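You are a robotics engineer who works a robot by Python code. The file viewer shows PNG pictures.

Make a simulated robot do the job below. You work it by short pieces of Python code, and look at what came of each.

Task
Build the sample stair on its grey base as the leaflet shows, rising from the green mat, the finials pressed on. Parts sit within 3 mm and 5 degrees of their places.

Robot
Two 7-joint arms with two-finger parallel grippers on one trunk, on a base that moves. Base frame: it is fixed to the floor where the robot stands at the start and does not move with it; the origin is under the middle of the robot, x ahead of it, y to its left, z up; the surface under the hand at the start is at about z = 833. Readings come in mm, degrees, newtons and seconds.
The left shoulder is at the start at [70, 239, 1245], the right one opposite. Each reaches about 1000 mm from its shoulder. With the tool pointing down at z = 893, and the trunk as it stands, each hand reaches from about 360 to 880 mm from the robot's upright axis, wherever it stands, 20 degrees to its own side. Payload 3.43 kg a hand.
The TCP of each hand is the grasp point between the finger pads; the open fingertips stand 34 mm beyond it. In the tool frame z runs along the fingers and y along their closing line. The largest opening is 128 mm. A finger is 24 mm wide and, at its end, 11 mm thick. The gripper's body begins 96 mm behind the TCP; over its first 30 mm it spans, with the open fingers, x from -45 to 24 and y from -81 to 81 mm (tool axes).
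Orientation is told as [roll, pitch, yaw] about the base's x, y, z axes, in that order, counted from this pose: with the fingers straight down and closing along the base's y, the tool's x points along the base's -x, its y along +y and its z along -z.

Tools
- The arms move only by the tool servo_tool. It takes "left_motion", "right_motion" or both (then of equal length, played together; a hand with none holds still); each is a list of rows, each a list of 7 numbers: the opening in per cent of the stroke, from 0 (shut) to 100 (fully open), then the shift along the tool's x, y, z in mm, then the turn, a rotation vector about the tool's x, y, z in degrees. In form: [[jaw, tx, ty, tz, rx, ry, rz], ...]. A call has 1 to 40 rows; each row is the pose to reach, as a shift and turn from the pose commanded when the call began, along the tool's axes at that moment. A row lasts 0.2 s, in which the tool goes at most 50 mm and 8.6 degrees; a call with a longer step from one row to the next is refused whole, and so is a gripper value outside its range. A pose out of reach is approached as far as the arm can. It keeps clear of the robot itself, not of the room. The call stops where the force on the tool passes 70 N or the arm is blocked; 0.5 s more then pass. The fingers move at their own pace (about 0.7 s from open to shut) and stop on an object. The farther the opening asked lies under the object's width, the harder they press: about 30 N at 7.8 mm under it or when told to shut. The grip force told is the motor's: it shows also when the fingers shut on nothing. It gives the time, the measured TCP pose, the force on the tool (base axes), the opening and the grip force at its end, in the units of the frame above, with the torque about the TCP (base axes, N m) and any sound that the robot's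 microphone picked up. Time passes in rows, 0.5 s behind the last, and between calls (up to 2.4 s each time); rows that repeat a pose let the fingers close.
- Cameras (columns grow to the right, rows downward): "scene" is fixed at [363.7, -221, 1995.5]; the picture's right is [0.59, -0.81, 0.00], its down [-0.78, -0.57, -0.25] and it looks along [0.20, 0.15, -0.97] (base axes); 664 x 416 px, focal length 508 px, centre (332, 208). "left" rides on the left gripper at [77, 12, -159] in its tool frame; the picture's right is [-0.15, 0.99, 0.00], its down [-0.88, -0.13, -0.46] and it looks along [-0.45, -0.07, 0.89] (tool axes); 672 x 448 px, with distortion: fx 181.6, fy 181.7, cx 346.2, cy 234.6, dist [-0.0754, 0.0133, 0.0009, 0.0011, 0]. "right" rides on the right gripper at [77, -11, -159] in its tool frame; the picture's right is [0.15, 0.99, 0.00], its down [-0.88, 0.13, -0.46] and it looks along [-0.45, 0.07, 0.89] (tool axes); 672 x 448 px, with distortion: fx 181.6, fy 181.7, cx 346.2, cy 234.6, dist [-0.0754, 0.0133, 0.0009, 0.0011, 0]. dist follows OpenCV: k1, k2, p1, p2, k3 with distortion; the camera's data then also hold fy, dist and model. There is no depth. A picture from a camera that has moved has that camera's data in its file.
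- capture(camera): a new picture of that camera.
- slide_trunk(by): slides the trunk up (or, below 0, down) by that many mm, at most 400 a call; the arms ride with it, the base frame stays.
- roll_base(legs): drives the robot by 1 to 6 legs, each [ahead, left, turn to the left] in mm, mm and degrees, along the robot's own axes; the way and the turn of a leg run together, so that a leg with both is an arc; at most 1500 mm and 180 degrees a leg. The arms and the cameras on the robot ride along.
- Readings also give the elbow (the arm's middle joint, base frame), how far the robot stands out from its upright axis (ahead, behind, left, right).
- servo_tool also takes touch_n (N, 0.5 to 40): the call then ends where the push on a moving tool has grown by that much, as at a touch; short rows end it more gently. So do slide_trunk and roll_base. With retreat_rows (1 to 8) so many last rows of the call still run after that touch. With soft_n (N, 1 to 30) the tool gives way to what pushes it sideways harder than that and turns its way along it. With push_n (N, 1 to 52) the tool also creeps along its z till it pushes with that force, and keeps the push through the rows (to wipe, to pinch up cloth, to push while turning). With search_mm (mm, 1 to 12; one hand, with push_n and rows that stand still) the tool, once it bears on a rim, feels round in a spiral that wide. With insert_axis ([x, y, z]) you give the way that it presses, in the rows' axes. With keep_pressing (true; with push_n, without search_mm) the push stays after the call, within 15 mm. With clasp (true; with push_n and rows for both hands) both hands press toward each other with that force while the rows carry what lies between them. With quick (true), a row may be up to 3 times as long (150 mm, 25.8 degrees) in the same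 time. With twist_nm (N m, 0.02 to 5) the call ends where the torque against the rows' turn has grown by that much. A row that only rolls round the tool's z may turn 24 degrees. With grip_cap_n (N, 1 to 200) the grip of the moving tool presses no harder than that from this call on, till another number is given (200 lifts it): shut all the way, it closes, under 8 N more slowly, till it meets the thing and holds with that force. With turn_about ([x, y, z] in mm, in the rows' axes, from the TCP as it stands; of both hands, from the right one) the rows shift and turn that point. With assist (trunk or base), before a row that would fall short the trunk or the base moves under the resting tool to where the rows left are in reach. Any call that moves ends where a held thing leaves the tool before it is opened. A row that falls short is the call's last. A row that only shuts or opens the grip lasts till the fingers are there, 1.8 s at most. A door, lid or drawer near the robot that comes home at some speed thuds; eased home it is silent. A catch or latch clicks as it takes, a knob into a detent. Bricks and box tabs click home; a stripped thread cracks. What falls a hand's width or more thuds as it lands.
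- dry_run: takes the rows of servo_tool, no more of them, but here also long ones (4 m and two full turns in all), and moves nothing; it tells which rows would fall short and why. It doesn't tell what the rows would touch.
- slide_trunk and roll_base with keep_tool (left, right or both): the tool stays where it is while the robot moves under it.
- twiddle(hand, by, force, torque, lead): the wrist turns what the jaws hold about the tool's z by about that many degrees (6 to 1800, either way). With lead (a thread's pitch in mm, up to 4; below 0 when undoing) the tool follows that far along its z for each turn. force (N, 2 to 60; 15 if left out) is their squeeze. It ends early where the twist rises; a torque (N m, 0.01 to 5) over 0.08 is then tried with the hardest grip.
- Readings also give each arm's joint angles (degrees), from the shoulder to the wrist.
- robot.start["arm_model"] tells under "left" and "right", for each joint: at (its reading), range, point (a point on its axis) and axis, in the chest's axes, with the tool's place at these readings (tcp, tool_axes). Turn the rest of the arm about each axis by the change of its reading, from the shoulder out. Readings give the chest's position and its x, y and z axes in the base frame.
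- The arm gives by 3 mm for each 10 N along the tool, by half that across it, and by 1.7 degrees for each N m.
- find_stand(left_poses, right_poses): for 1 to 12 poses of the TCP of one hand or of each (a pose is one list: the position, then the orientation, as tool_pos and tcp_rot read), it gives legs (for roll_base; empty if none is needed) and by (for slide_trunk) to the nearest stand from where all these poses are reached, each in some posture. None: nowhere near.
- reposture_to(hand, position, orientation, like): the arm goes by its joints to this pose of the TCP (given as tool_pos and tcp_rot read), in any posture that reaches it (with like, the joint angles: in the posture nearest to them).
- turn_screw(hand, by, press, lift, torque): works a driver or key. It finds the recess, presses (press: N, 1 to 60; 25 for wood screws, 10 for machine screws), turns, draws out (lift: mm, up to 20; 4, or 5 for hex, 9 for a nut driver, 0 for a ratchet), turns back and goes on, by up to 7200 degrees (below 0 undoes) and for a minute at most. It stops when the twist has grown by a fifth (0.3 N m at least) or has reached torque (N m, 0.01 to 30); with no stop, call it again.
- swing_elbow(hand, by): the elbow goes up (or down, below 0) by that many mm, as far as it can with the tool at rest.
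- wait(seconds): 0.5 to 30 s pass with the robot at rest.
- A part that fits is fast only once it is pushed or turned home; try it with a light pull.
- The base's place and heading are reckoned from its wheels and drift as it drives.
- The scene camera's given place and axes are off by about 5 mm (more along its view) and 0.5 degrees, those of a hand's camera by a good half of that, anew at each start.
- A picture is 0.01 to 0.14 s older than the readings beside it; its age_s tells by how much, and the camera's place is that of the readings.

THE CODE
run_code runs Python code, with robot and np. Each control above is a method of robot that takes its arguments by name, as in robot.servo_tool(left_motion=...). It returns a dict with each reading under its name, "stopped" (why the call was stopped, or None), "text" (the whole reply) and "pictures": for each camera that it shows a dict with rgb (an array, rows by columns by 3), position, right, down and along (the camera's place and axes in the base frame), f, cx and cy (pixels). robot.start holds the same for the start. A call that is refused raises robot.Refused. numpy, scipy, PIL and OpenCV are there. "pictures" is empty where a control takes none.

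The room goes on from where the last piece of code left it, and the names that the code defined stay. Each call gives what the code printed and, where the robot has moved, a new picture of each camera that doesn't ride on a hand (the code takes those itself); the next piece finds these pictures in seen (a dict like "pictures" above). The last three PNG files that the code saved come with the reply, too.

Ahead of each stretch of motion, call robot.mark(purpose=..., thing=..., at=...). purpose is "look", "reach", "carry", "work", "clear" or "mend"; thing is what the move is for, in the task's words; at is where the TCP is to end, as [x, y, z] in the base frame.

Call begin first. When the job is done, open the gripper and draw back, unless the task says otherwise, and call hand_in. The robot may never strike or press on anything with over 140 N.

Request:
begin()

```text
The code runs in /workdir/runs/start0.
t: 0.0
left_tool_pos: [486.0, 370.7, 1152.5]
left_tcp_rot: [0.0, 0.0, 0.2]
left_force: [-0.4, -0.1, 0.3]
left_ft_torque: [-0.01, 0.0, 0.0]
left_gripper_width: 128.2
left_grasp_force: 0.1
left_joint angles: [-27.3, 127.9, 29.9, 118.2, 118.5, -72.4, 42.4]
left_elbow: [221.3, 567.9, 1475.7]
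right_tool_pos: [517.3, -84.7, 1110.1]
right_tcp_rot: [-0.1, -0.1, 0.0]
right_force: [-0.3, 0.6, 0.0]
right_ft_torque: [0.04, 0.02, -0.02]
right_gripper_width: 128.0
right_grasp_force: 0.1
right_joint angles: [114.0, 27.8, -103.8, 113.9, -71.5, 79.8, -98.0]
right_elbow: [432.4, -410.7, 1395.8]
trunk travel left (down, up): [-725.0, 215.0]
robot x, y, heading: [-1.4, 1.4, 0.2]
stands out: [560.0, 299.0, 657.0, 482.0]
chest position: [4.4, 1.9, 1244.2]
chest axes: [[1.0, 0.0, -0.0036], [0.0, 1.0, -0.001], [0.0036, 0.001, 1.0]]
at 0 s; pictures: scene
```

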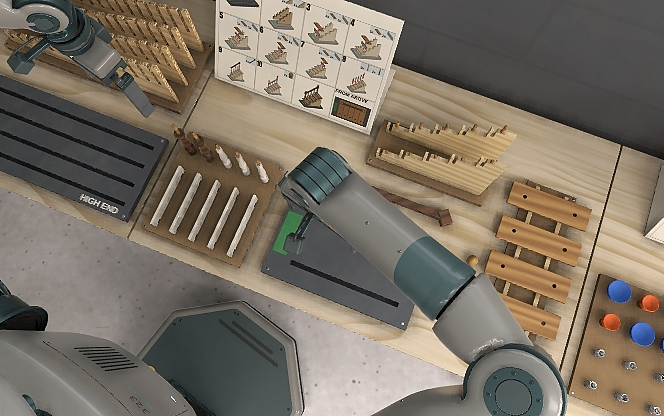

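```python
from PIL import Image
import cv2, json
print(robot.start.keys())
print(robot.start['arm_model'])
def save(p,name,s=1):
    im=Image.fromarray(p['rgb'])
    if s!=1: im=im.resize((int(im.width*s),int(im.height*s)),Image.LANCZOS)
    im.save(name)
P={}
for c in ['scene','left','right']:
    r=robot.capture(camera=c)
    p=r['pictures'][c]; P[c]=p
    print({k:v for k,v in p.items() if k!='rgb'})
    save(p,c+'0.png',2)
print(r['text'])
```

```text
dict_keys(['stopped', 'text', 't', 'left_tool_pos', 'left_tcp_rot', 'left_force', 'left_ft_torque', 'left_gripper_width', 'left_grasp_force', 'left_joint angles', 'left_elbow', 'right_tool_pos', 'right_tcp_rot', 'right_force', 'right_ft_torque', 'right_gripper_width', 'right_grasp_force', 'right_joint angles', 'right_elbow', 'trunk travel left (down, up)', 'robot x, y, heading', 'stands out', 'chest position', 'chest axes', 'pictures', 'arm_model'])
{'left': {'at': [-27.34, 127.88, 29.87, 118.19, 118.53, -72.36, 42.44], 'range': [[-66.0, 170.0], [-23.0, 147.0], [-147.0, 147.0], [2.0, 144.0], [-164.0, 164.0], [-115.0, 115.0], [-172.0, 172.0]], 'point': [[65.5, 162.1, 0.8], [65.5, 238.2, 0.8], [101.5, 339.6, 71.2], [216.5, 566.2, 233.8], [315.2, 515.0, 216.6], [476.8, 368.0, 148.1], [477.2, 368.1, 93.1]], 'axis': [[0.0, -1.0, -0.001], [0.89, 0.0004, -0.456], [-0.28, -0.7888, -0.5472], [0.1311, 0.5333, -0.8357], [-0.7059, 0.6421, 0.299], [-0.6742, -0.7386, -0.0055], [-0.0069, -0.0012, 1.0]], 'slides': [False, False, False, False, False, False, False], 'tcp': [478.4, 368.3, -87.9], 'tool_axes': [[-1.0, -0.0009, -0.0069], [-0.0009, 1.0, 0.0012], [0.0069, 0.0012, -1.0]]}, 'right': {'at': [113.96, 27.76, -103.75, 113.89, -71.51, 79.83, -98.04], 'range': [[-66.0, 170.0], [-23.0, 147.0], [-147.0, 147.0], [2.0, 144.0], [-164.0,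 164.0], [-115.0, 115.0], [-172.0, 172.0]], 'point': [[65.5, -164.5, 0.4], [65.5, -240.6, 0.4], [169.2, -300.5, 46.9], [428.0, -412.3, 154.4], [473.8, -309.9, 145.9], [505.8, -86.8, 105.9], [506.1, -86.7, 50.9]], 'axis': [[0.0, -1.0, -0.001], [0.4094, 0.0009, -0.9124], [0.8073, -0.4662, 0.3618], [-0.2966, 0.2095, 0.9317], [0.1395, 0.9747, -0.1748], [-0.9901, 0.1405, -0.0063], [0.0065, 0.0009, -1.0]], 'slides': [False, False, False, False, False, False, False], 'tcp': [507.3, -86.5, -130.1], 'tool_axes': [[-1.0, 0.0006, -0.0065], [0.0006, 1.0, 0.0009], [0.0065, 0.0009, -1.0]]}}
{'position': array([ 363.7, -221. , 1995.5]), 'right': array([ 0.5876, -0.8091,  0.    ]), 'down': array([-0.7829, -0.5685, -0.2528]), 'along': array([ 0.2046,  0.1486, -0.9675]), 'f': 508.5, 'cx': 332.0, 'cy': 208.0, 'age_s': 0.105}
{'position': array([ 409.4,  381.4, 1311.4]), 'right': array([ 0.1456,  0.9894, -0.0012]), 'down': array([ 0.8808, -0.1291,  0.4556]), 'along': array([ 0.4505, -0.0673, -0.8902]), 'f': 181.6, 'cx': 346.2, 'cy': 234.6, 'fy': 181.7, 'dist': array([-0.0754,  0.0133,  0.0009,  0.0011,  0.    ]), 'model': 'radial', 'age_s': 0.017}
{'position': array([ 438. ,  -95.5, 1270.5]), 'right': array([-1.456e-01,  9.893e-01, -9.000e-04]), 'down': array([0.8813, 0.1301, 0.4544]), 'along': array([ 0.4497,  0.0654, -0.8907]), 'f': 181.6, 'cx': 346.2, 'cy': 234.6, 'fy': 181.7, 'dist': array([-0.0754,  0.0133,  0.0009,  0.0011,  0.    ]), 'model': 'radial', 'age_s': 0.026}
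taken
at 0 s; pictures: scene0.png, left0.png, right0.png
```

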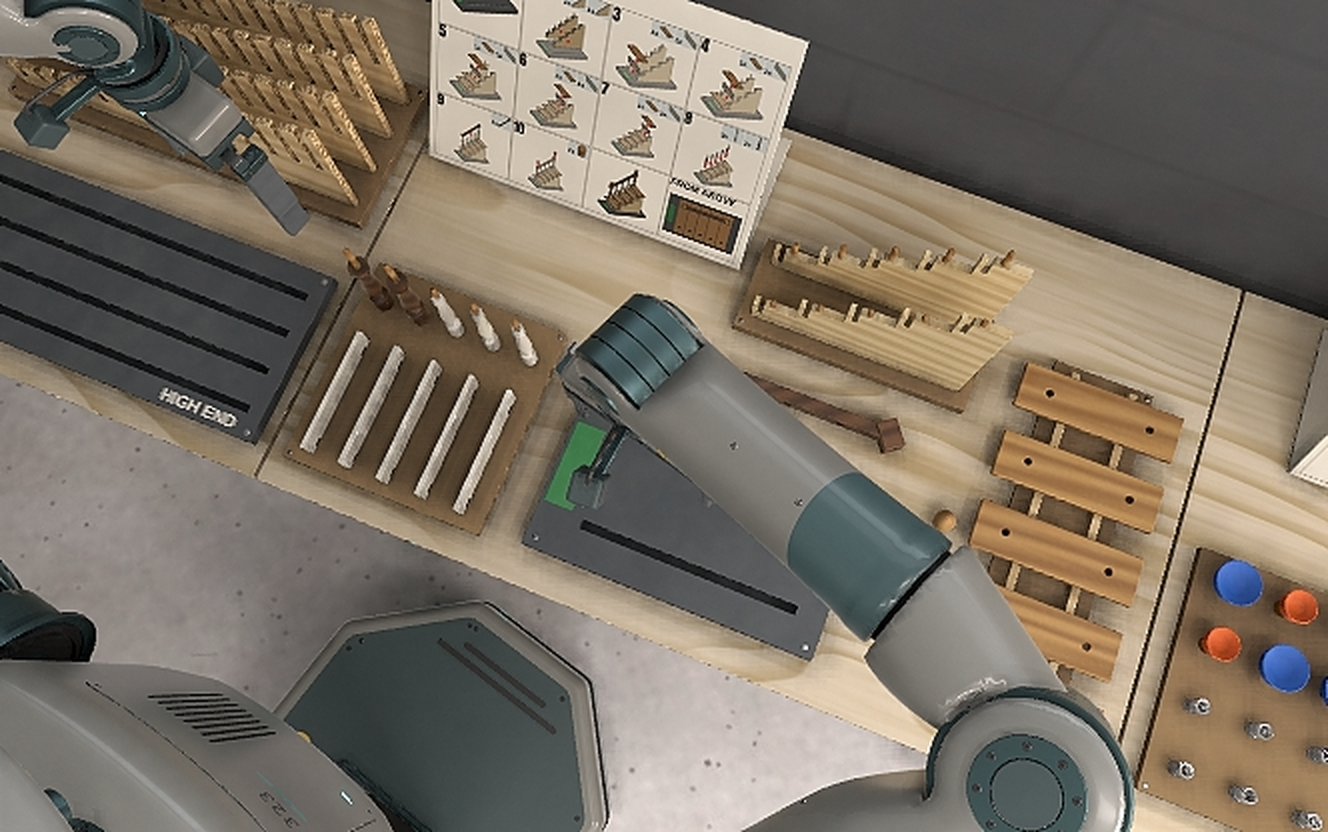

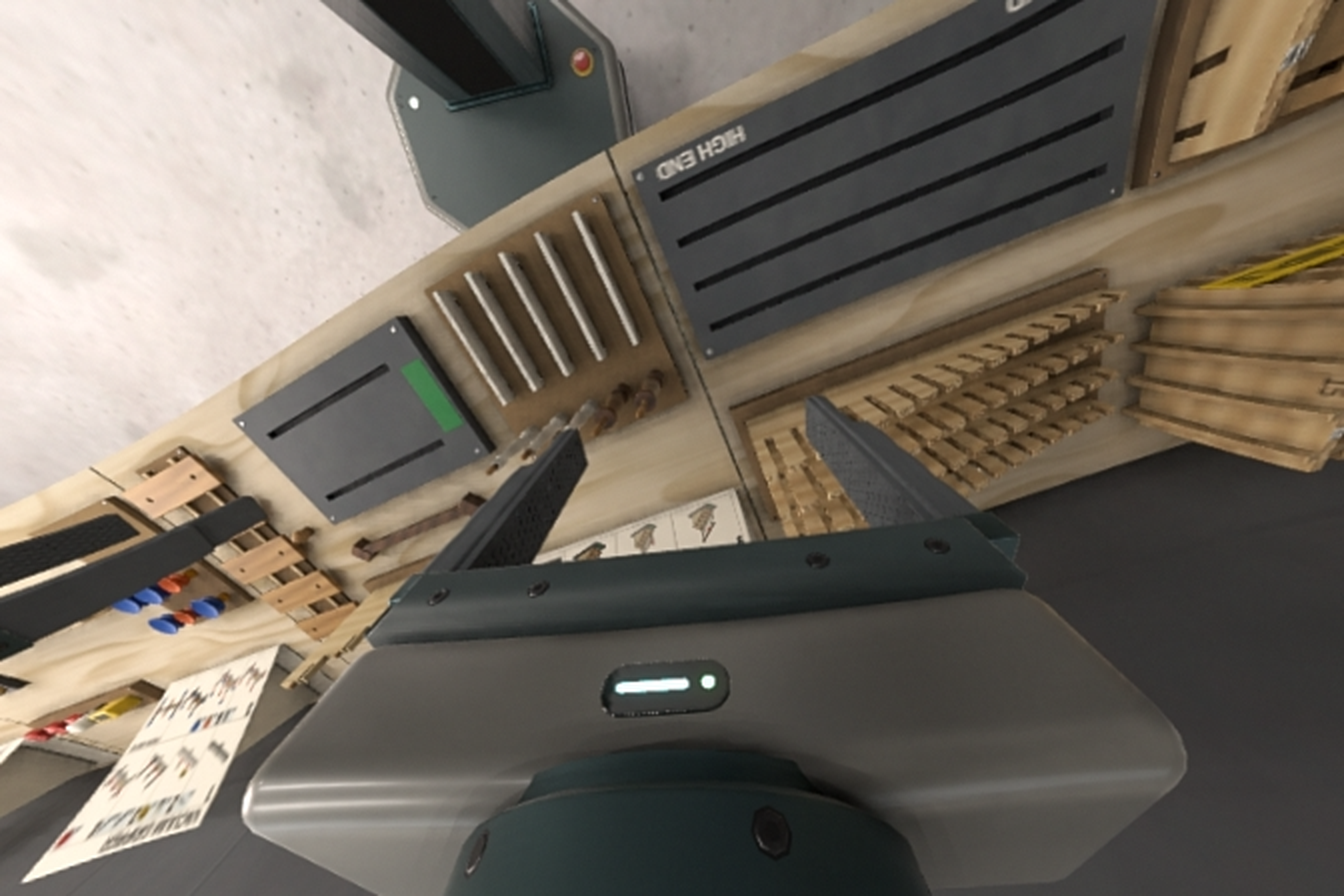

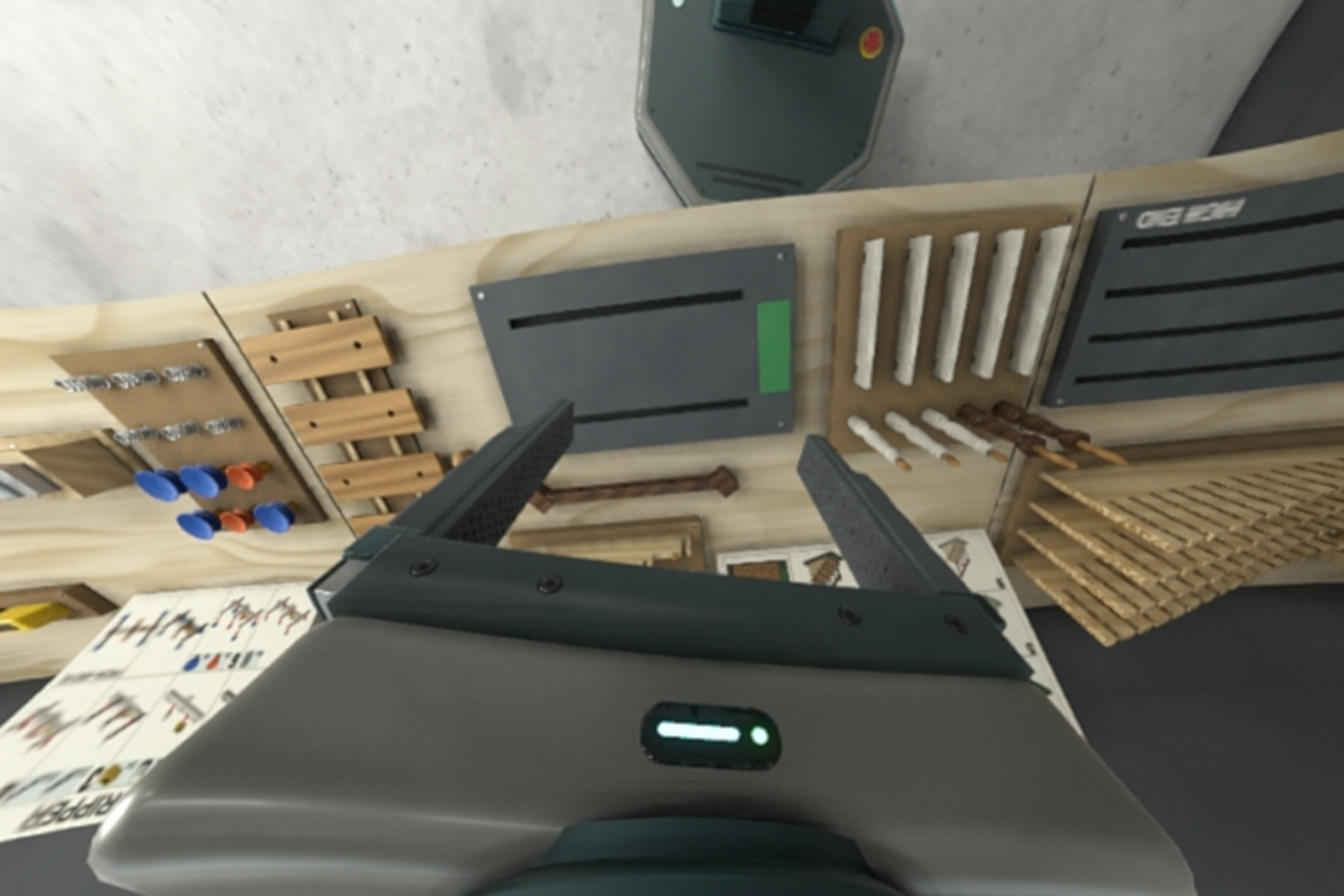

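```python
def cap(c,n=1):
    acc=None
    for i in range(n):
        p=robot.capture(camera=c)['pictures'][c]
        acc=p['rgb'].astype(float) if acc is None else acc+p['rgb']
    p=dict(p); p['rgb']=np.clip(acc/n+.5,0,255).astype(np.uint8)
    return p
def crop(p,box,s,name):
    im=Image.fromarray(p['rgb']).crop(box)
    im=im.resize((int(im.width*s),int(im.height*s)),Image.BICUBIC); im.save(name)
S0=cap('scene',6)
crop(S0,(205,0,415,140),7,'a.png')
crop(S0,(360,100,610,350),5,'b.png')
crop(S0,(130,110,430,340),5,'c.png')
```

```text
at 0 s; pictures: a.png, b.png, c.png
```

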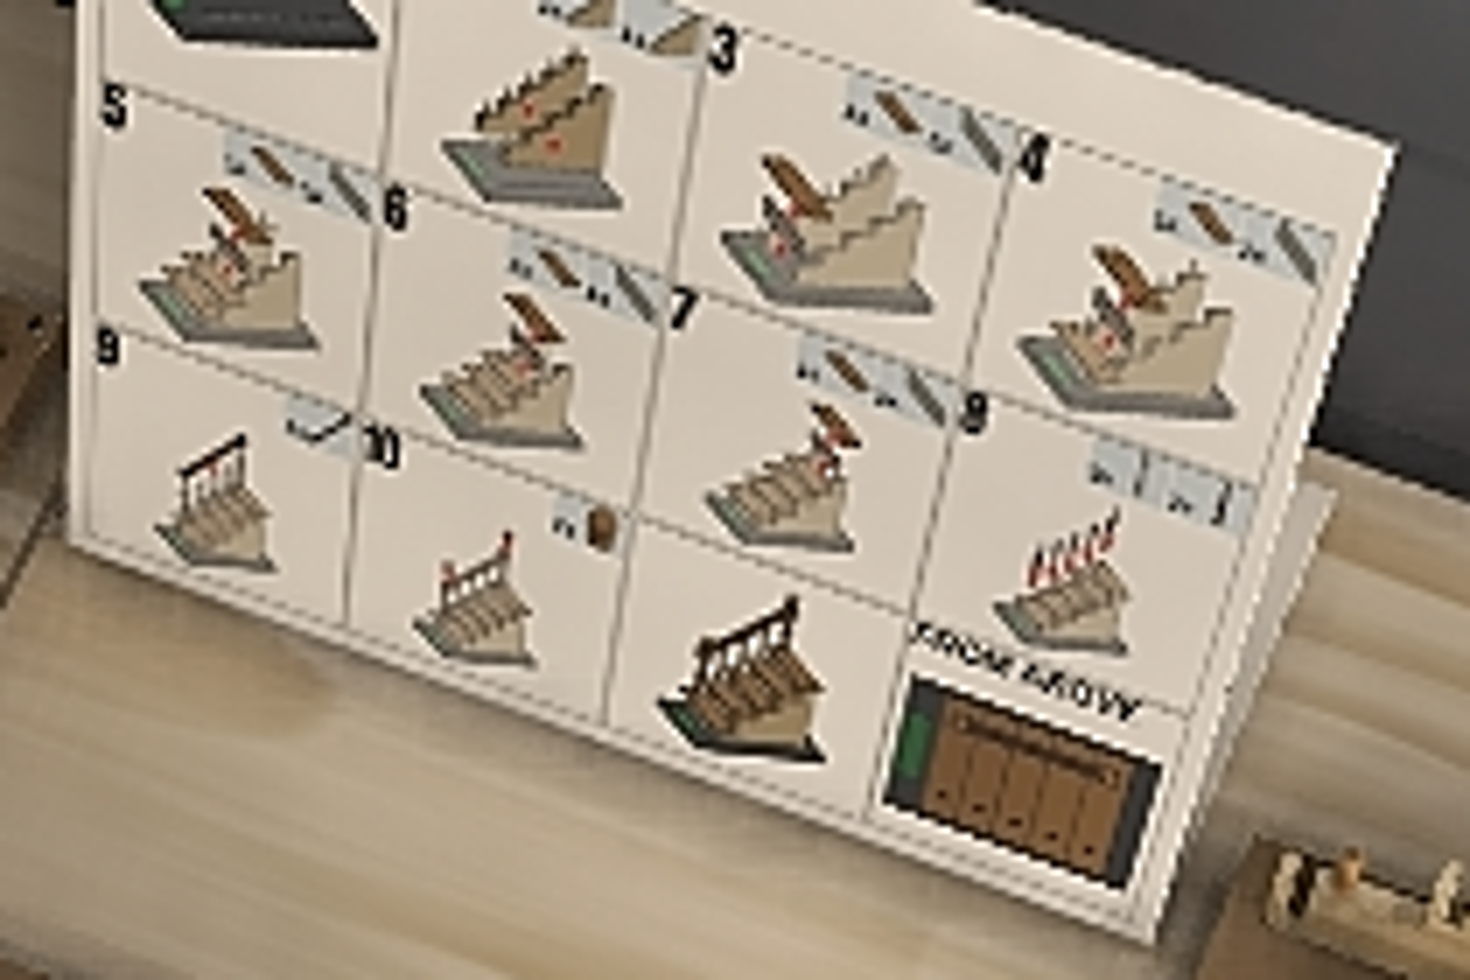

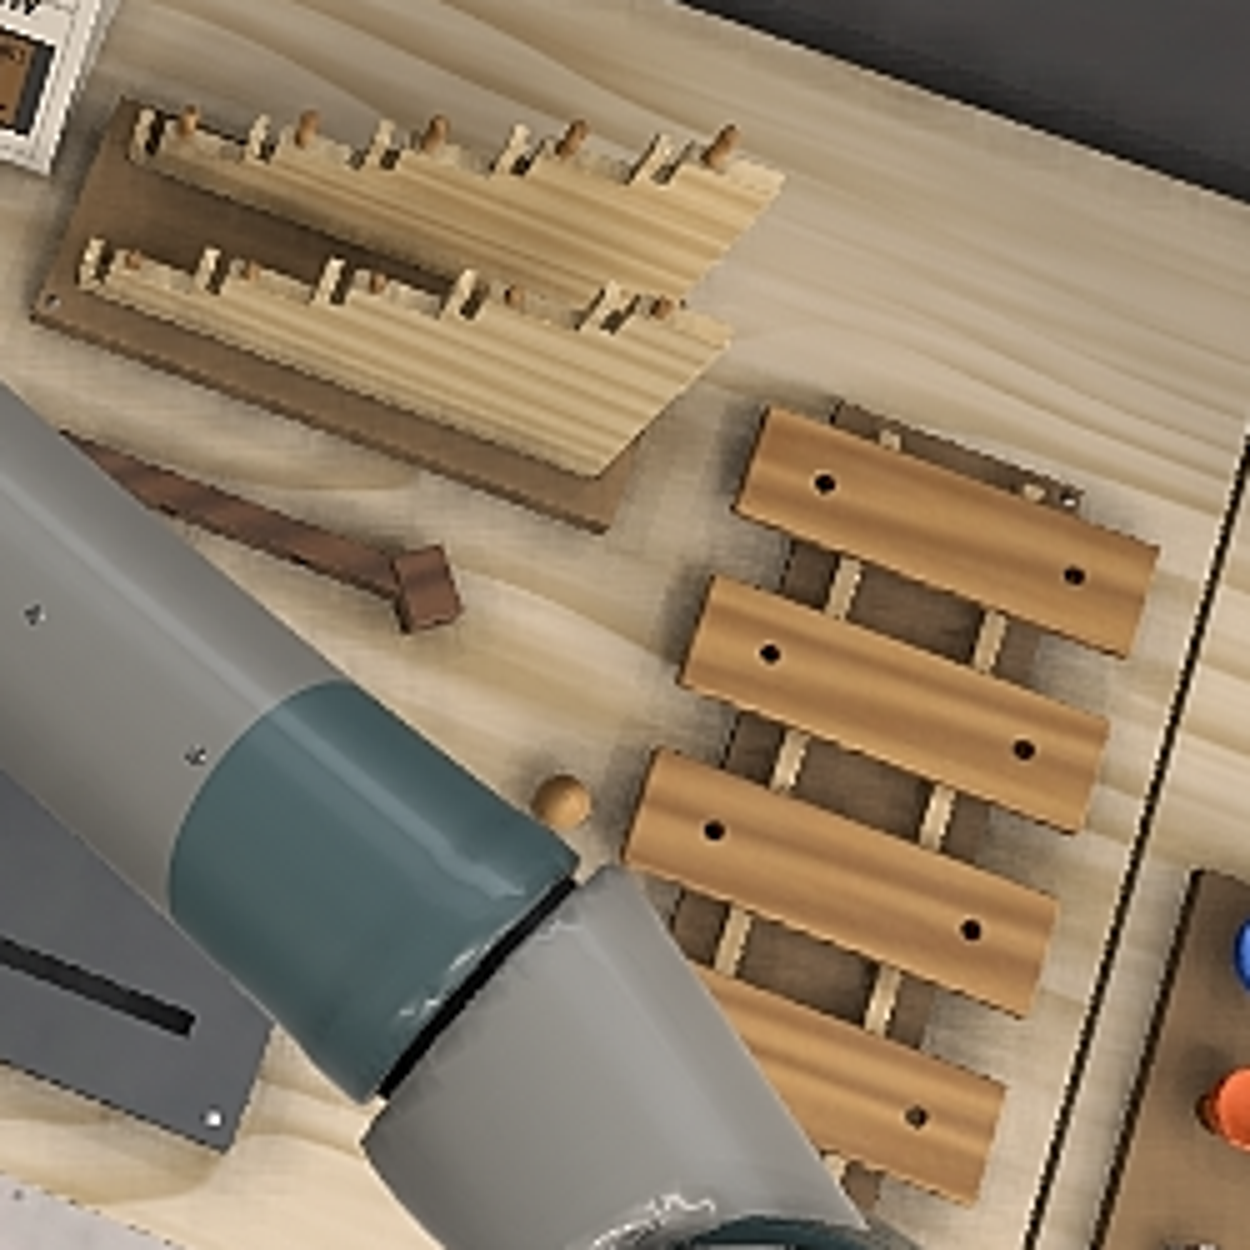

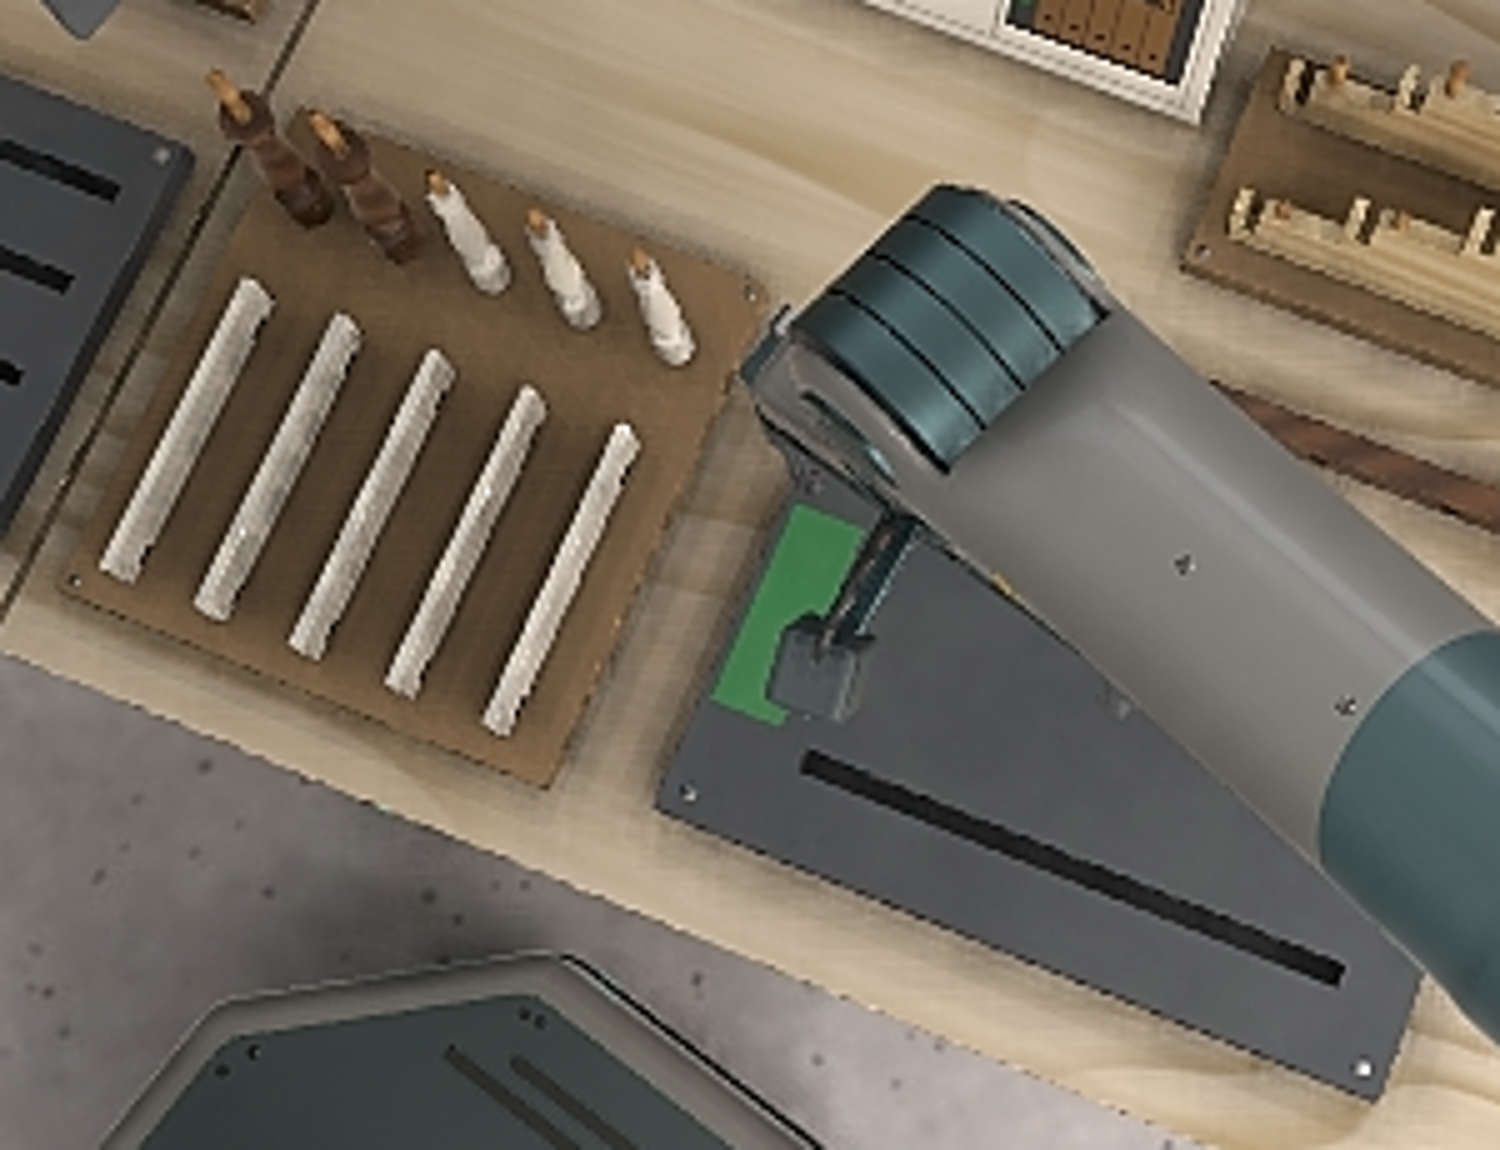

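```python
from scipy.spatial.transform import Rotation as Rot
def Rcam(p): return np.array([p['right'],p['down'],p['along']])
def proj(p,X):
    X=np.asarray(X,float); sh=X.shape[:-1]
    c=(X.reshape(-1,3)-p['position'])@Rcam(p).T
    x=c[:,0]/c[:,2]; y=c[:,1]/c[:,2]
    if 'dist' in p:
        k1,k2,p1,p2,k3=p['dist']; r2=x*x+y*y
        d=1+k1*r2+k2*r2*r2+k3*r2**3
        x,y=x*d+2*p1*x*y+p2*(r2+2*x*x), y*d+p1*(r2+2*y*y)+2*p2*x*y
    u=p['f']*x+p['cx']; v=p.get('fy',p['f'])*y+p['cy']
    u[c[:,2]<=0]=-1e4
    return np.stack([u,v],-1).reshape(sh+(2,))
def ray(p,u,v):
    xd=(u-p['cx'])/p['f']; yd=(v-p['cy'])/p.get('fy',p['f']); x,y=xd,yd
    if 'dist' in p:
        k1,k2,p1,p2,k3=p['dist']
        for i in range(60):
            r2=x*x+y*y; d=1+k1*r2+k2*r2*r2+k3*r2**3
            x,y=(xd-2*p1*x*y-p2*(r2+2*x*x))/d,(yd-p1*(r2+2*y*y)-2*p2*x*y)/d
    d=np.array([x,y,1.])@Rcam(p)
    return d/np.linalg.norm(d)
def onz(p,u,v,z):
    d=ray(p,u,v); return p['position']+d*(z-p['position'][2])/d[2]
def tri(obs):
    A=np.zeros((3,3)); b=np.zeros(3)
    for p,u,v in obs:
        d=ray(p,u,v); M=np.eye(3)-np.outer(d,d); A+=M; b+=M@p['position']
    X=np.linalg.solve(A,b)
    return X,[np.round(proj(p,X)-[u,v],1) for p,u,v in obs]
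L0=cap('left',6); R0=cap('right',6)
crop(R0,(100,90,400,290),5,'a.png')
crop(R0,(380,80,640,330),5,'b.png')
crop(L0,(50,70,370,350),4.5,'c.png')
for n,(u,v) in dict(s1=(130+688/5,110+793/5),s2=(130+1363/5,110+1069/5),s3=(130+812/5,110+486/5)).items(): print(n,onz(S0,u,v,845))
```

```text
s1 [406.23235639  -9.589111   845.        ]
s2 [ 484.79561884 -325.60300256  845.        ]
s3 [554.12710959  31.80242064 845.        ]
at 0 s; pictures: a.png, b.png, c.png
```

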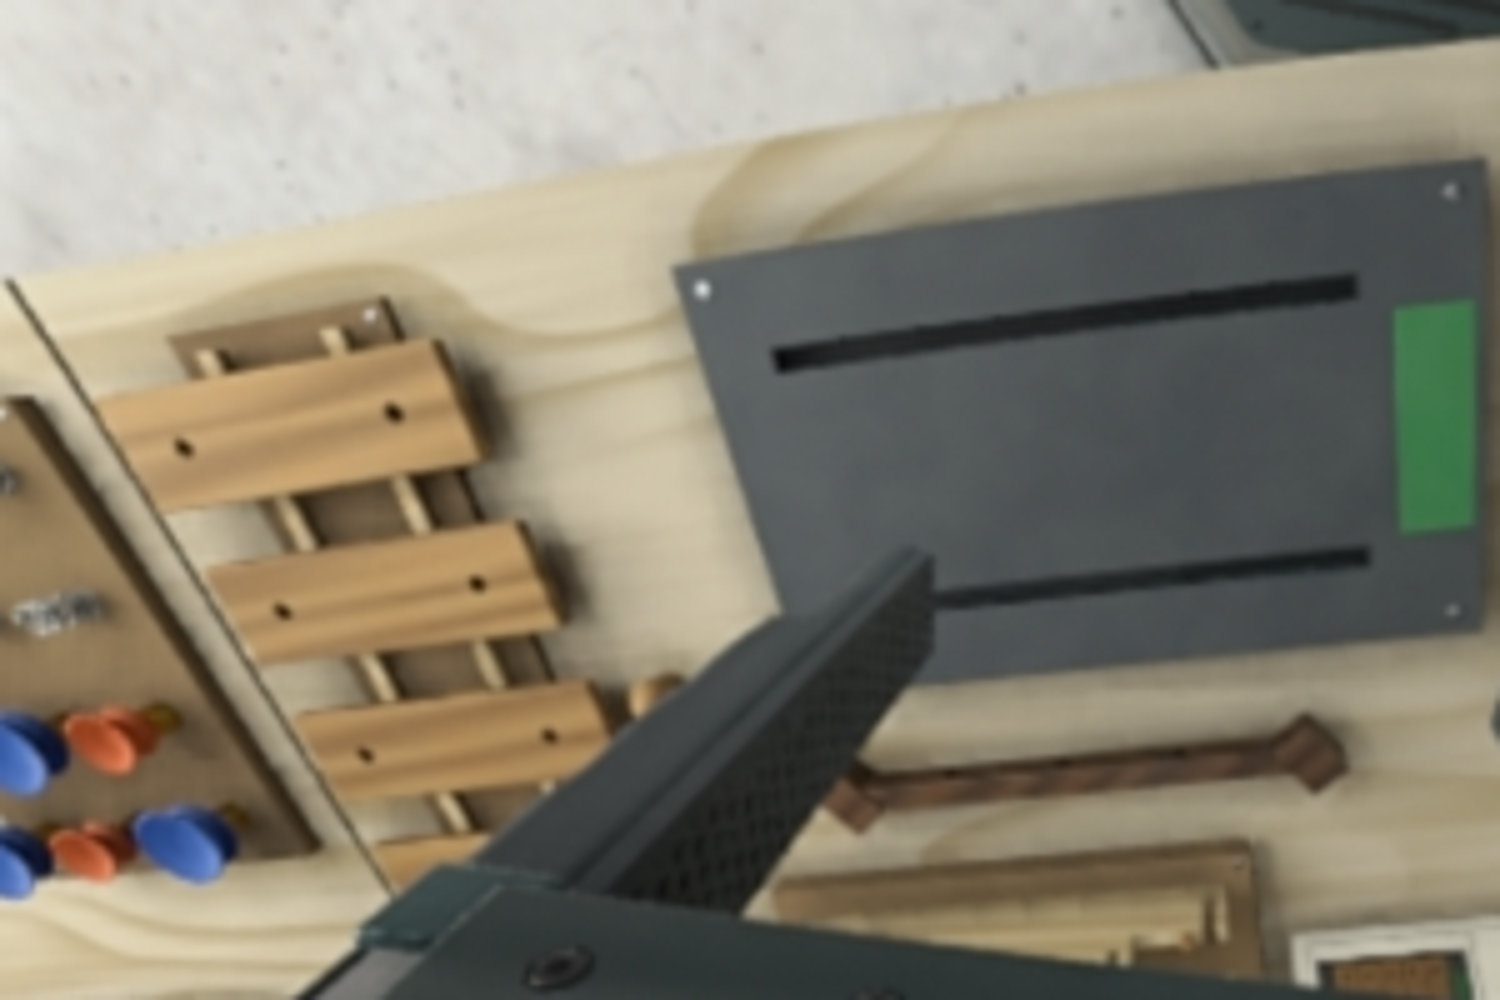

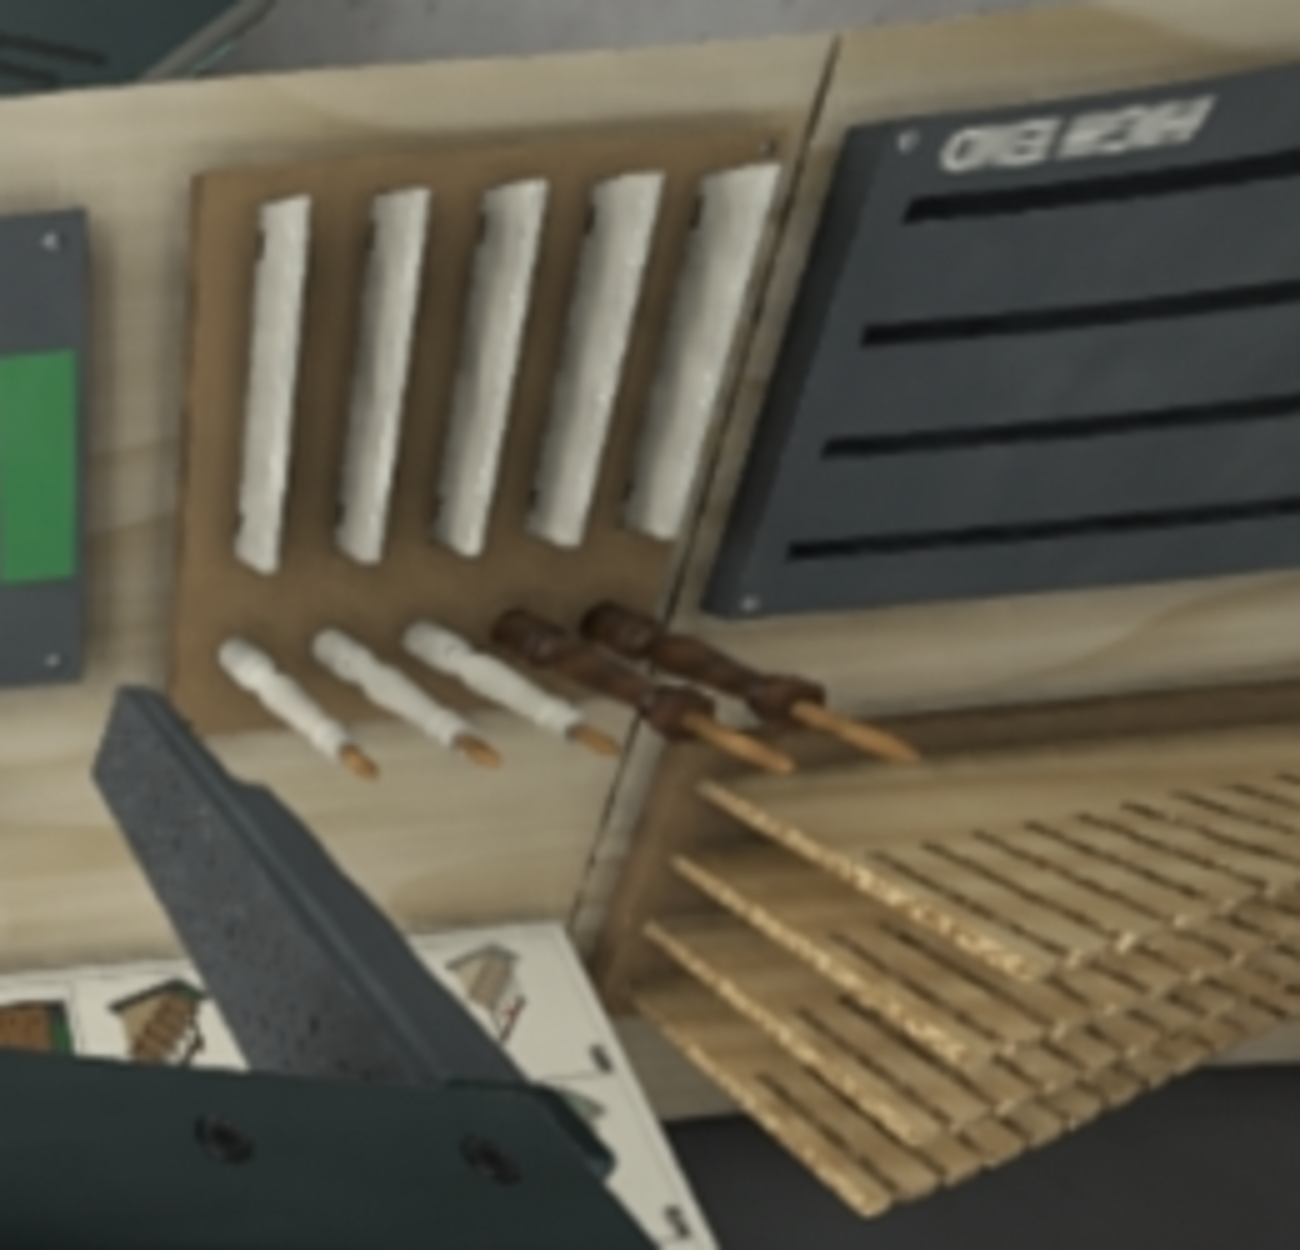

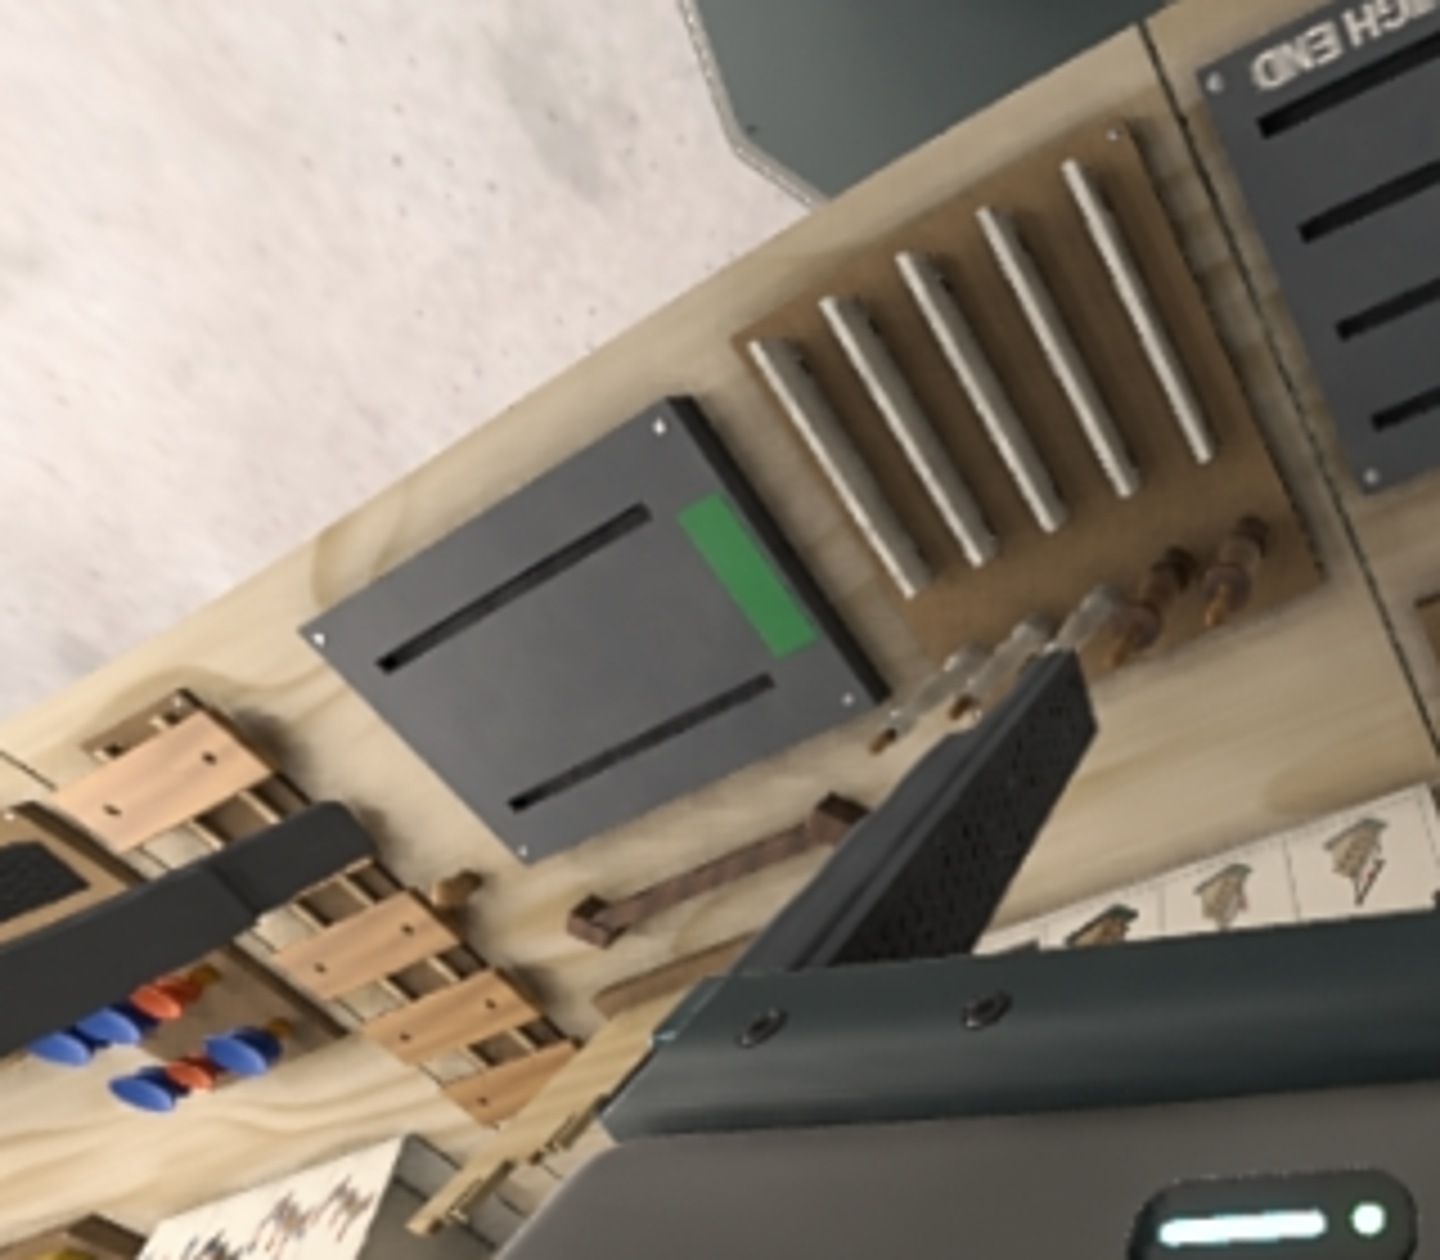

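```python
def S_(x0,y0,s): return lambda X,Y:(x0+X/s,y0+Y/s)
sb=S_(360,100,5); sc=S_(130,110,5); ra=S_(100,90,5); rb=S_(380,80,5); lc=S_(50,70,4.5)
OBS={
'b_nl':[(S0,*sc(688,793)),(R0,*ra(1451,190)),(L0,*lc(659,427))],
'b_nr':[(S0,*sc(1363,1069)),(R0,*ra(702,289)),(L0,*lc(319,638))],
'b_fl':[(S0,*sc(814,486)),(R0,*ra(1453,609)),(L0,*lc(848,699))],
'h_far':[(S0,*sc(162,155)),(R0,*rb(750,603)),(L0,*lc(1371,476))],
'r_nl':[(S0,*sc(74,581)),(R0,*rb(765,147)),(L0,*lc(1112,134))],
'st_nl':[(S0,*sb(51,302)),(R0,*ra(1239,865))],
't3L':[(S0,*sb(714,831)),(R0,*ra(549,736)),(L0,*lc(407,929))],
't3R':[(S0,*sb(971,930)),(R0,*ra(365,754)),(L0,*lc(320,968))],
't2R':[(S0,*sb(917,1116)),(R0,*ra(283,610))],
't4L':[(S0,*sb(770,653)),(L0,*lc(490,1004))],
't4R':[(S0,*sb(1024,749)),(L0,*lc(405,1034))],
't1L':[(R0,*ra(394,412)),(L0,*lc(209,758))],
't1R':[(R0,*ra(184,447)),(L0,*lc(112,809))],
'gn_l':[(S0,*sc(803,771)),(R0,*ra(1357,274)),(L0,*lc(643,503))],
'gn_r':[(S0,*sc(1338,986)),(R0,*ra(772,348)),(L0,*lc(376,662))],
'gf_l':[(R0,*ra(1368,546)),(L0,*lc(768,673))],
'newel1':[(S0,*sc(214,74)),(R0,*rb(917,757)),(L0,*lc(1212,622))],
'newel2':[(S0,*sc(314,114)),(R0,*rb(793,769)),(L0,*lc(1110,668))],
'bal3':[(S0,*sc(640,254)),(R0,*rb(377,775)),(L0,*lc(874,752))],
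}
for k,o in OBS.items():
    X,e=tri(o); print(k,np.round(X,1),[list(x) for x in e])
```

```text
b_nl [397.5  -8.5 839.2] [[np.float64(-2.4), np.float64(3.1)], [np.float64(-0.1), np.float64(2.1)], [np.float64(0.4), np.float64(2.1)]]
b_nr [ 477.9 -327.9  835.4] [[np.float64(-1.5), np.float64(3.3)], [np.float64(1.2), np.float64(1.0)], [np.float64(0.5), np.float64(2.0)]]
b_fl [567.7  35.7 839.3] [[np.float64(1.9), np.float64(-4.9)], [np.float64(0.2), np.float64(-3.1)], [np.float64(-1.3), np.float64(-1.3)]]
h_far [491.9 390.4 840.4] [[np.float64(-3.1), np.float64(2.8)], [np.float64(-1.4), np.float64(1.6)], [np.float64(0.0), np.float64(2.2)]]
r_nl [307.9 285.  838.3] [[np.float64(-2.8), np.float64(2.7)], [np.float64(-0.7), np.float64(2.7)], [np.float64(-0.5), np.float64(2.2)]]
st_nl [769.2 -42.8 807.4] [[np.float64(-0.2), np.float64(-0.2)], [np.float64(-0.2), np.float64(-0.0)]]
t3L [ 720.  -442.   835.9] [[np.float64(-0.9), np.float64(3.0)], [np.float64(0.8), np.float64(-0.4)], [np.float64(0.5), np.float64(2.1)]]
t3R [ 749.3 -559.5  836.3] [[np.float64(-0.9), np.float64(3.2)], [np.float64(1.2), np.float64(-0.3)], [np.float64(0.3), np.float64(2.1)]]
t2R [ 664.9 -578.2  842.7] [[np.float64(-0.6), np.float64(1.8)], [np.float64(0.7), np.float64(1.6)]]
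t4L [ 806.4 -419.7  835. ] [[np.float64(-1.2), np.float64(3.1)], [np.float64(0.9), np.float64(1.7)]]
t4R [ 835.4 -538.6  832.6] [[np.float64(-1.5), np.float64(3.7)], [np.float64(1.1), np.float64(2.0)]]
t1L [ 547.2 -498.9  827.9] [[np.float64(-0.1), np.float64(-1.3)], [np.float64(0.4), np.float64(0.9)]]
t1R [ 578.3 -625.   824. ] [[np.float64(-0.1), np.float64(-1.7)], [np.float64(0.4), np.float64(1.1)]]
gn_l [436.1 -42.7 835.9] [[np.float64(-3.1), np.float64(2.9)], [np.float64(-1.0), np.float64(1.9)], [np.float64(0.6), np.float64(2.0)]]
gn_r [ 500.8 -298.4  834.1] [[np.float64(-1.8), np.float64(3.5)], [np.float64(0.7), np.float64(1.3)], [np.float64(0.7), np.float64(1.9)]]
gf_l [549.2 -11.5 836.3] [[np.float64(0.1), np.float64(-0.7)], [np.float64(0.2), np.float64(0.6)]]
newel1 [515.  315.8 994.7] [[np.float64(-3.6), np.float64(2.8)], [np.float64(-2.9), np.float64(1.3)], [np.float64(0.2), np.float64(3.2)]]
newel2 [527.1 269.3 994.8] [[np.float64(-3.1), np.float64(2.5)], [np.float64(-2.5), np.float64(1.4)], [np.float64(0.3), np.float64(2.4)]]
bal3 [564.  130.3 966.3] [[np.float64(-3.8), np.float64(2.2)], [np.float64(-2.9), np.float64(0.8)], [np.float64(0.6), np.float64(2.6)]]
at 0 s; pictures: none, as the robot has not moved
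```

```python
from scipy.optimize import least_squares
np.set_printoptions(suppress=True,precision=2,linewidth=160)
R00=np.diag([-1.,1,-1])
def rpy2R(r): return Rot.from_euler('xyz',r,degrees=True).as_matrix()@R00
def R2rpy(R): return Rot.from_matrix(R@R00.T).as_euler('xyz',degrees=True)
S0['cam']='scene'; R0['cam']='right'; L0['cam']='left'
def corr(p,e):
    # e: camera-frame position error (mm) and rotation (deg)
    q=dict(p); Rc=Rcam(p)
    U,_,Vt=np.linalg.svd(Rc); Rc=U@Vt
    q['position']=p['position']+e[:3]@Rc
    Rn=Rot.from_rotvec(np.radians(e[3:6])).as_matrix().T@Rc
    q['right'],q['down'],q['along']=Rn
    return q
CE={'scene':np.zeros(6),'left':np.zeros(6),'right':np.zeros(6)}
def BA(OBS,extra=None,sig=0.3,verbose=True):
    names=list(OBS); cams=['scene','left','right']
    X0=np.array([tri([(corr(p,CE[p['cam']]),u,v) for p,u,v in OBS[k]])[0] for k in names])
    def res(x,det=False):
        E={c:x[6*i:6*i+6] for i,c in enumerate(cams)}; X=x[18:].reshape(-1,3); r=[]; cache={}; D={}
        for k,Xk in zip(names,X):
            D[k]=[]
            for p,u,v in OBS[k]:
                if id(p) not in cache: cache[id(p)]=corr(p,E[p['cam']])
                e=proj(cache[id(p)],Xk)-[u,v]; r+=list(e/sig); D[k].append(e)
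        r+=list(E['scene']/[4,4,8,.4,.4,.4])+list(E['left']/[2,2,3,.25,.25,.25])+list(E['right']/[2,2,3,.25,.25,.25])
        if extra: r+=list(extra(dict(zip(names,X)),E))
        return (E,dict(zip(names,X)),D) if det else np.array(r)
    s=least_squares(res,np.r_[CE['scene'],CE['left'],CE['right'],X0.ravel()],loss='soft_l1',f_scale=2)
    E,X,D=res(s.x,True)
    if verbose:
        print(E)
        for k in names: print(k,X[k],np.array(D[k]).ravel())
    return E,X
OBS['b_fl']=OBS['b_fl'][1:]
E,X=BA(OBS)
```

```text
{'scene': array([-3.98,  0.27,  0.25, -0.42, -0.21, -0.1 ]), 'left': array([ 0.06,  1.25, -3.29, -0.2 , -0.01, -0.18]), 'right': array([-0.69, -0.78,  3.97,  0.1 ,  0.02,  0.14])}
b_nl [394.61  -9.37 841.74] [ 0.52  0.23  0.51  0.02  0.02 -0.01]
b_nr [ 474.64 -324.83  841.08] [ 0.27 -0.2   0.16 -0.19 -0.09 -0.1 ]
b_fl [574.86  35.28 840.91] [-0.02  0.15 -0.03 -0.18]
h_far [488.64 390.45 837.94] [-0.08  0.04 -0.03  0.   -0.01  0.07]
r_nl [303.89 284.9  834.54] [ 0.44  0.21  0.23 -0.04  0.21  0.05]
st_nl [746.06 -46.45 836.12] [0.04 0.04 0.06 0.02]
t3L [ 713.66 -436.32  842.49] [ 0.02 -0.11 -0.04 -0.1  -0.01 -0.02]
t3R [ 743.2  -553.07  842.19] [-0.05  0.05 -0.08  0.13  0.07 -0.07]
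t2R [ 658.26 -575.18  841.44] [-0.02  0.08  0.02  0.09]
t4L [ 798.96 -414.02  843.35] [ 0.   -0.01 -0.01 -0.02]
t4R [ 828.76 -531.51  841.88] [-0.08  0.26  0.19  0.55]
t1L [ 545.2  -482.5   842.27] [ 0.   -0.02  0.01  0.03]
t1R [ 574.75 -600.73  841.13] [ 0.01 -0.14  0.03  0.2 ]
gn_l [432.92 -43.09 839.57] [-0.38 -0.1  -0.37  0.15 -0.04 -0.13]
gn_r [ 497.09 -295.37  840.26] [-0.06  0.1  -0.    0.24 -0.04 -0.15]
gf_l [549.9  -13.03 839.3 ] [-0.01  0.06 -0.01 -0.07]
newel1 [512.11 315.17 993.55] [-0.26  0.05 -0.07 -0.21 -0.01  0.39]
newel2 [524.2  268.19 994.21] [ 0.3  -0.21  0.09  0.03 -0.03 -0.32]
bal3 [560.06 129.19 968.36] [-0.88 -0.41 -0.52 -0.14 -0.17  0.08]
at 0 s; pictures: none, as the robot has not moved
```

```python
from PIL import ImageDraw
CE.update(E)
TH=14.2
def Rz(a): return Rot.from_euler('z',a,degrees=True).as_matrix()
RW=Rz(TH)
def W2B(w): return np.asarray(w,float)@RW.T
def B2W(b): return np.asarray(b,float)@RW
def C(p): return corr(p,CE[p['cam']])
def ortho(p,xr,yr,z,s=3,name='a.png',grid=50,marks=[]):
    # picture up = +x(W), picture right = -y(W)
    xs=xr[1]-(np.arange(int((xr[1]-xr[0])*s))+.5)/s; ys=yr[1]-(np.arange(int((yr[1]-yr[0])*s))+.5)/s
    G=np.stack(np.broadcast_arrays(xs[:,None],ys[None,:],z),-1)
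    uv=(proj(C(p),W2B(G))-.5).astype(np.float32)
    im=Image.fromarray(cv2.remap(p['rgb'],uv[...,0],uv[...,1],cv2.INTER_CUBIC))
    d=ImageDraw.Draw(im)
    if grid:
        for x in range(int(np.ceil(xr[0]/grid))*grid,int(xr[1]),grid):
            Y=(xr[1]-x)*s; d.line([(0,Y),(12,Y)],fill='red'); d.text((14,Y-5),str(x),fill='red')
            for y in range(int(np.ceil(yr[0]/grid))*grid,int(yr[1]),grid):
                Xp=(yr[1]-y)*s; d.line([(Xp-2,Y),(Xp+2,Y)],fill='cyan'); d.line([(Xp,Y-2),(Xp,Y+2)],fill='cyan')
        for y in range(int(np.ceil(yr[0]/grid))*grid,int(yr[1]),grid):
            Xp=(yr[1]-y)*s; d.line([(Xp,0),(Xp,12)],fill='red'); d.text((Xp-10,14),str(y),fill='red')
    for m in marks:
        Xp=(yr[1]-m[1])*s; Y=(xr[1]-m[0])*s; d.line([(Xp-5,Y),(Xp+5,Y)],fill='magenta'); d.line([(Xp,Y-5),(Xp,Y+5)],fill='magenta')
    if name: im.save(name)
    return im
for k in X: print(k,B2W(X[k]))
ortho(S0,(320,920),(-800,300),841,1.4,'a.png')
# leaflet rectification
src=np.float32([[205+88/7,535/7],[205+1140/7,922/7],[205+1340/7,233/7],[205+715/7,27/7]])
dst=np.float32([[20,1120],[1460,1120],[1460,40],[740,40]])
H=cv2.getPerspectiveTransform(src-.5,dst)
Image.fromarray(cv2.warpPerspective(S0['rgb'],H,(1500,1160),flags=cv2.INTER_LANCZOS4)).save('b.png')
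```

```text
b_nl [ 380.25 -105.89  841.74]
b_nr [ 380.45 -431.33  841.08]
b_fl [ 565.95 -106.82  840.91]
h_far [569.49 258.66 837.94]
r_nl [364.49 201.65 834.54]
st_nl [ 711.87 -228.05  836.12]
t3L [ 584.82 -598.06  842.49]
t3R [ 584.82 -718.48  842.19]
t2R [ 497.05 -719.08  841.44]
t4L [ 672.98 -597.35  843.35]
t4R [ 673.05 -718.57  841.88]
t1L [ 410.18 -601.5   842.27]
t1R [ 409.82 -723.36  841.13]
gn_l [ 409.12 -147.97  839.57]
gn_r [ 409.44 -408.29  840.26]
gf_l [ 529.9  -147.53  839.3 ]
newel1 [573.78 179.92 993.55]
newel2 [573.97 131.41 994.21]
bal3 [574.64 -12.14 968.36]
at 0 s; pictures: a.png, b.png
```

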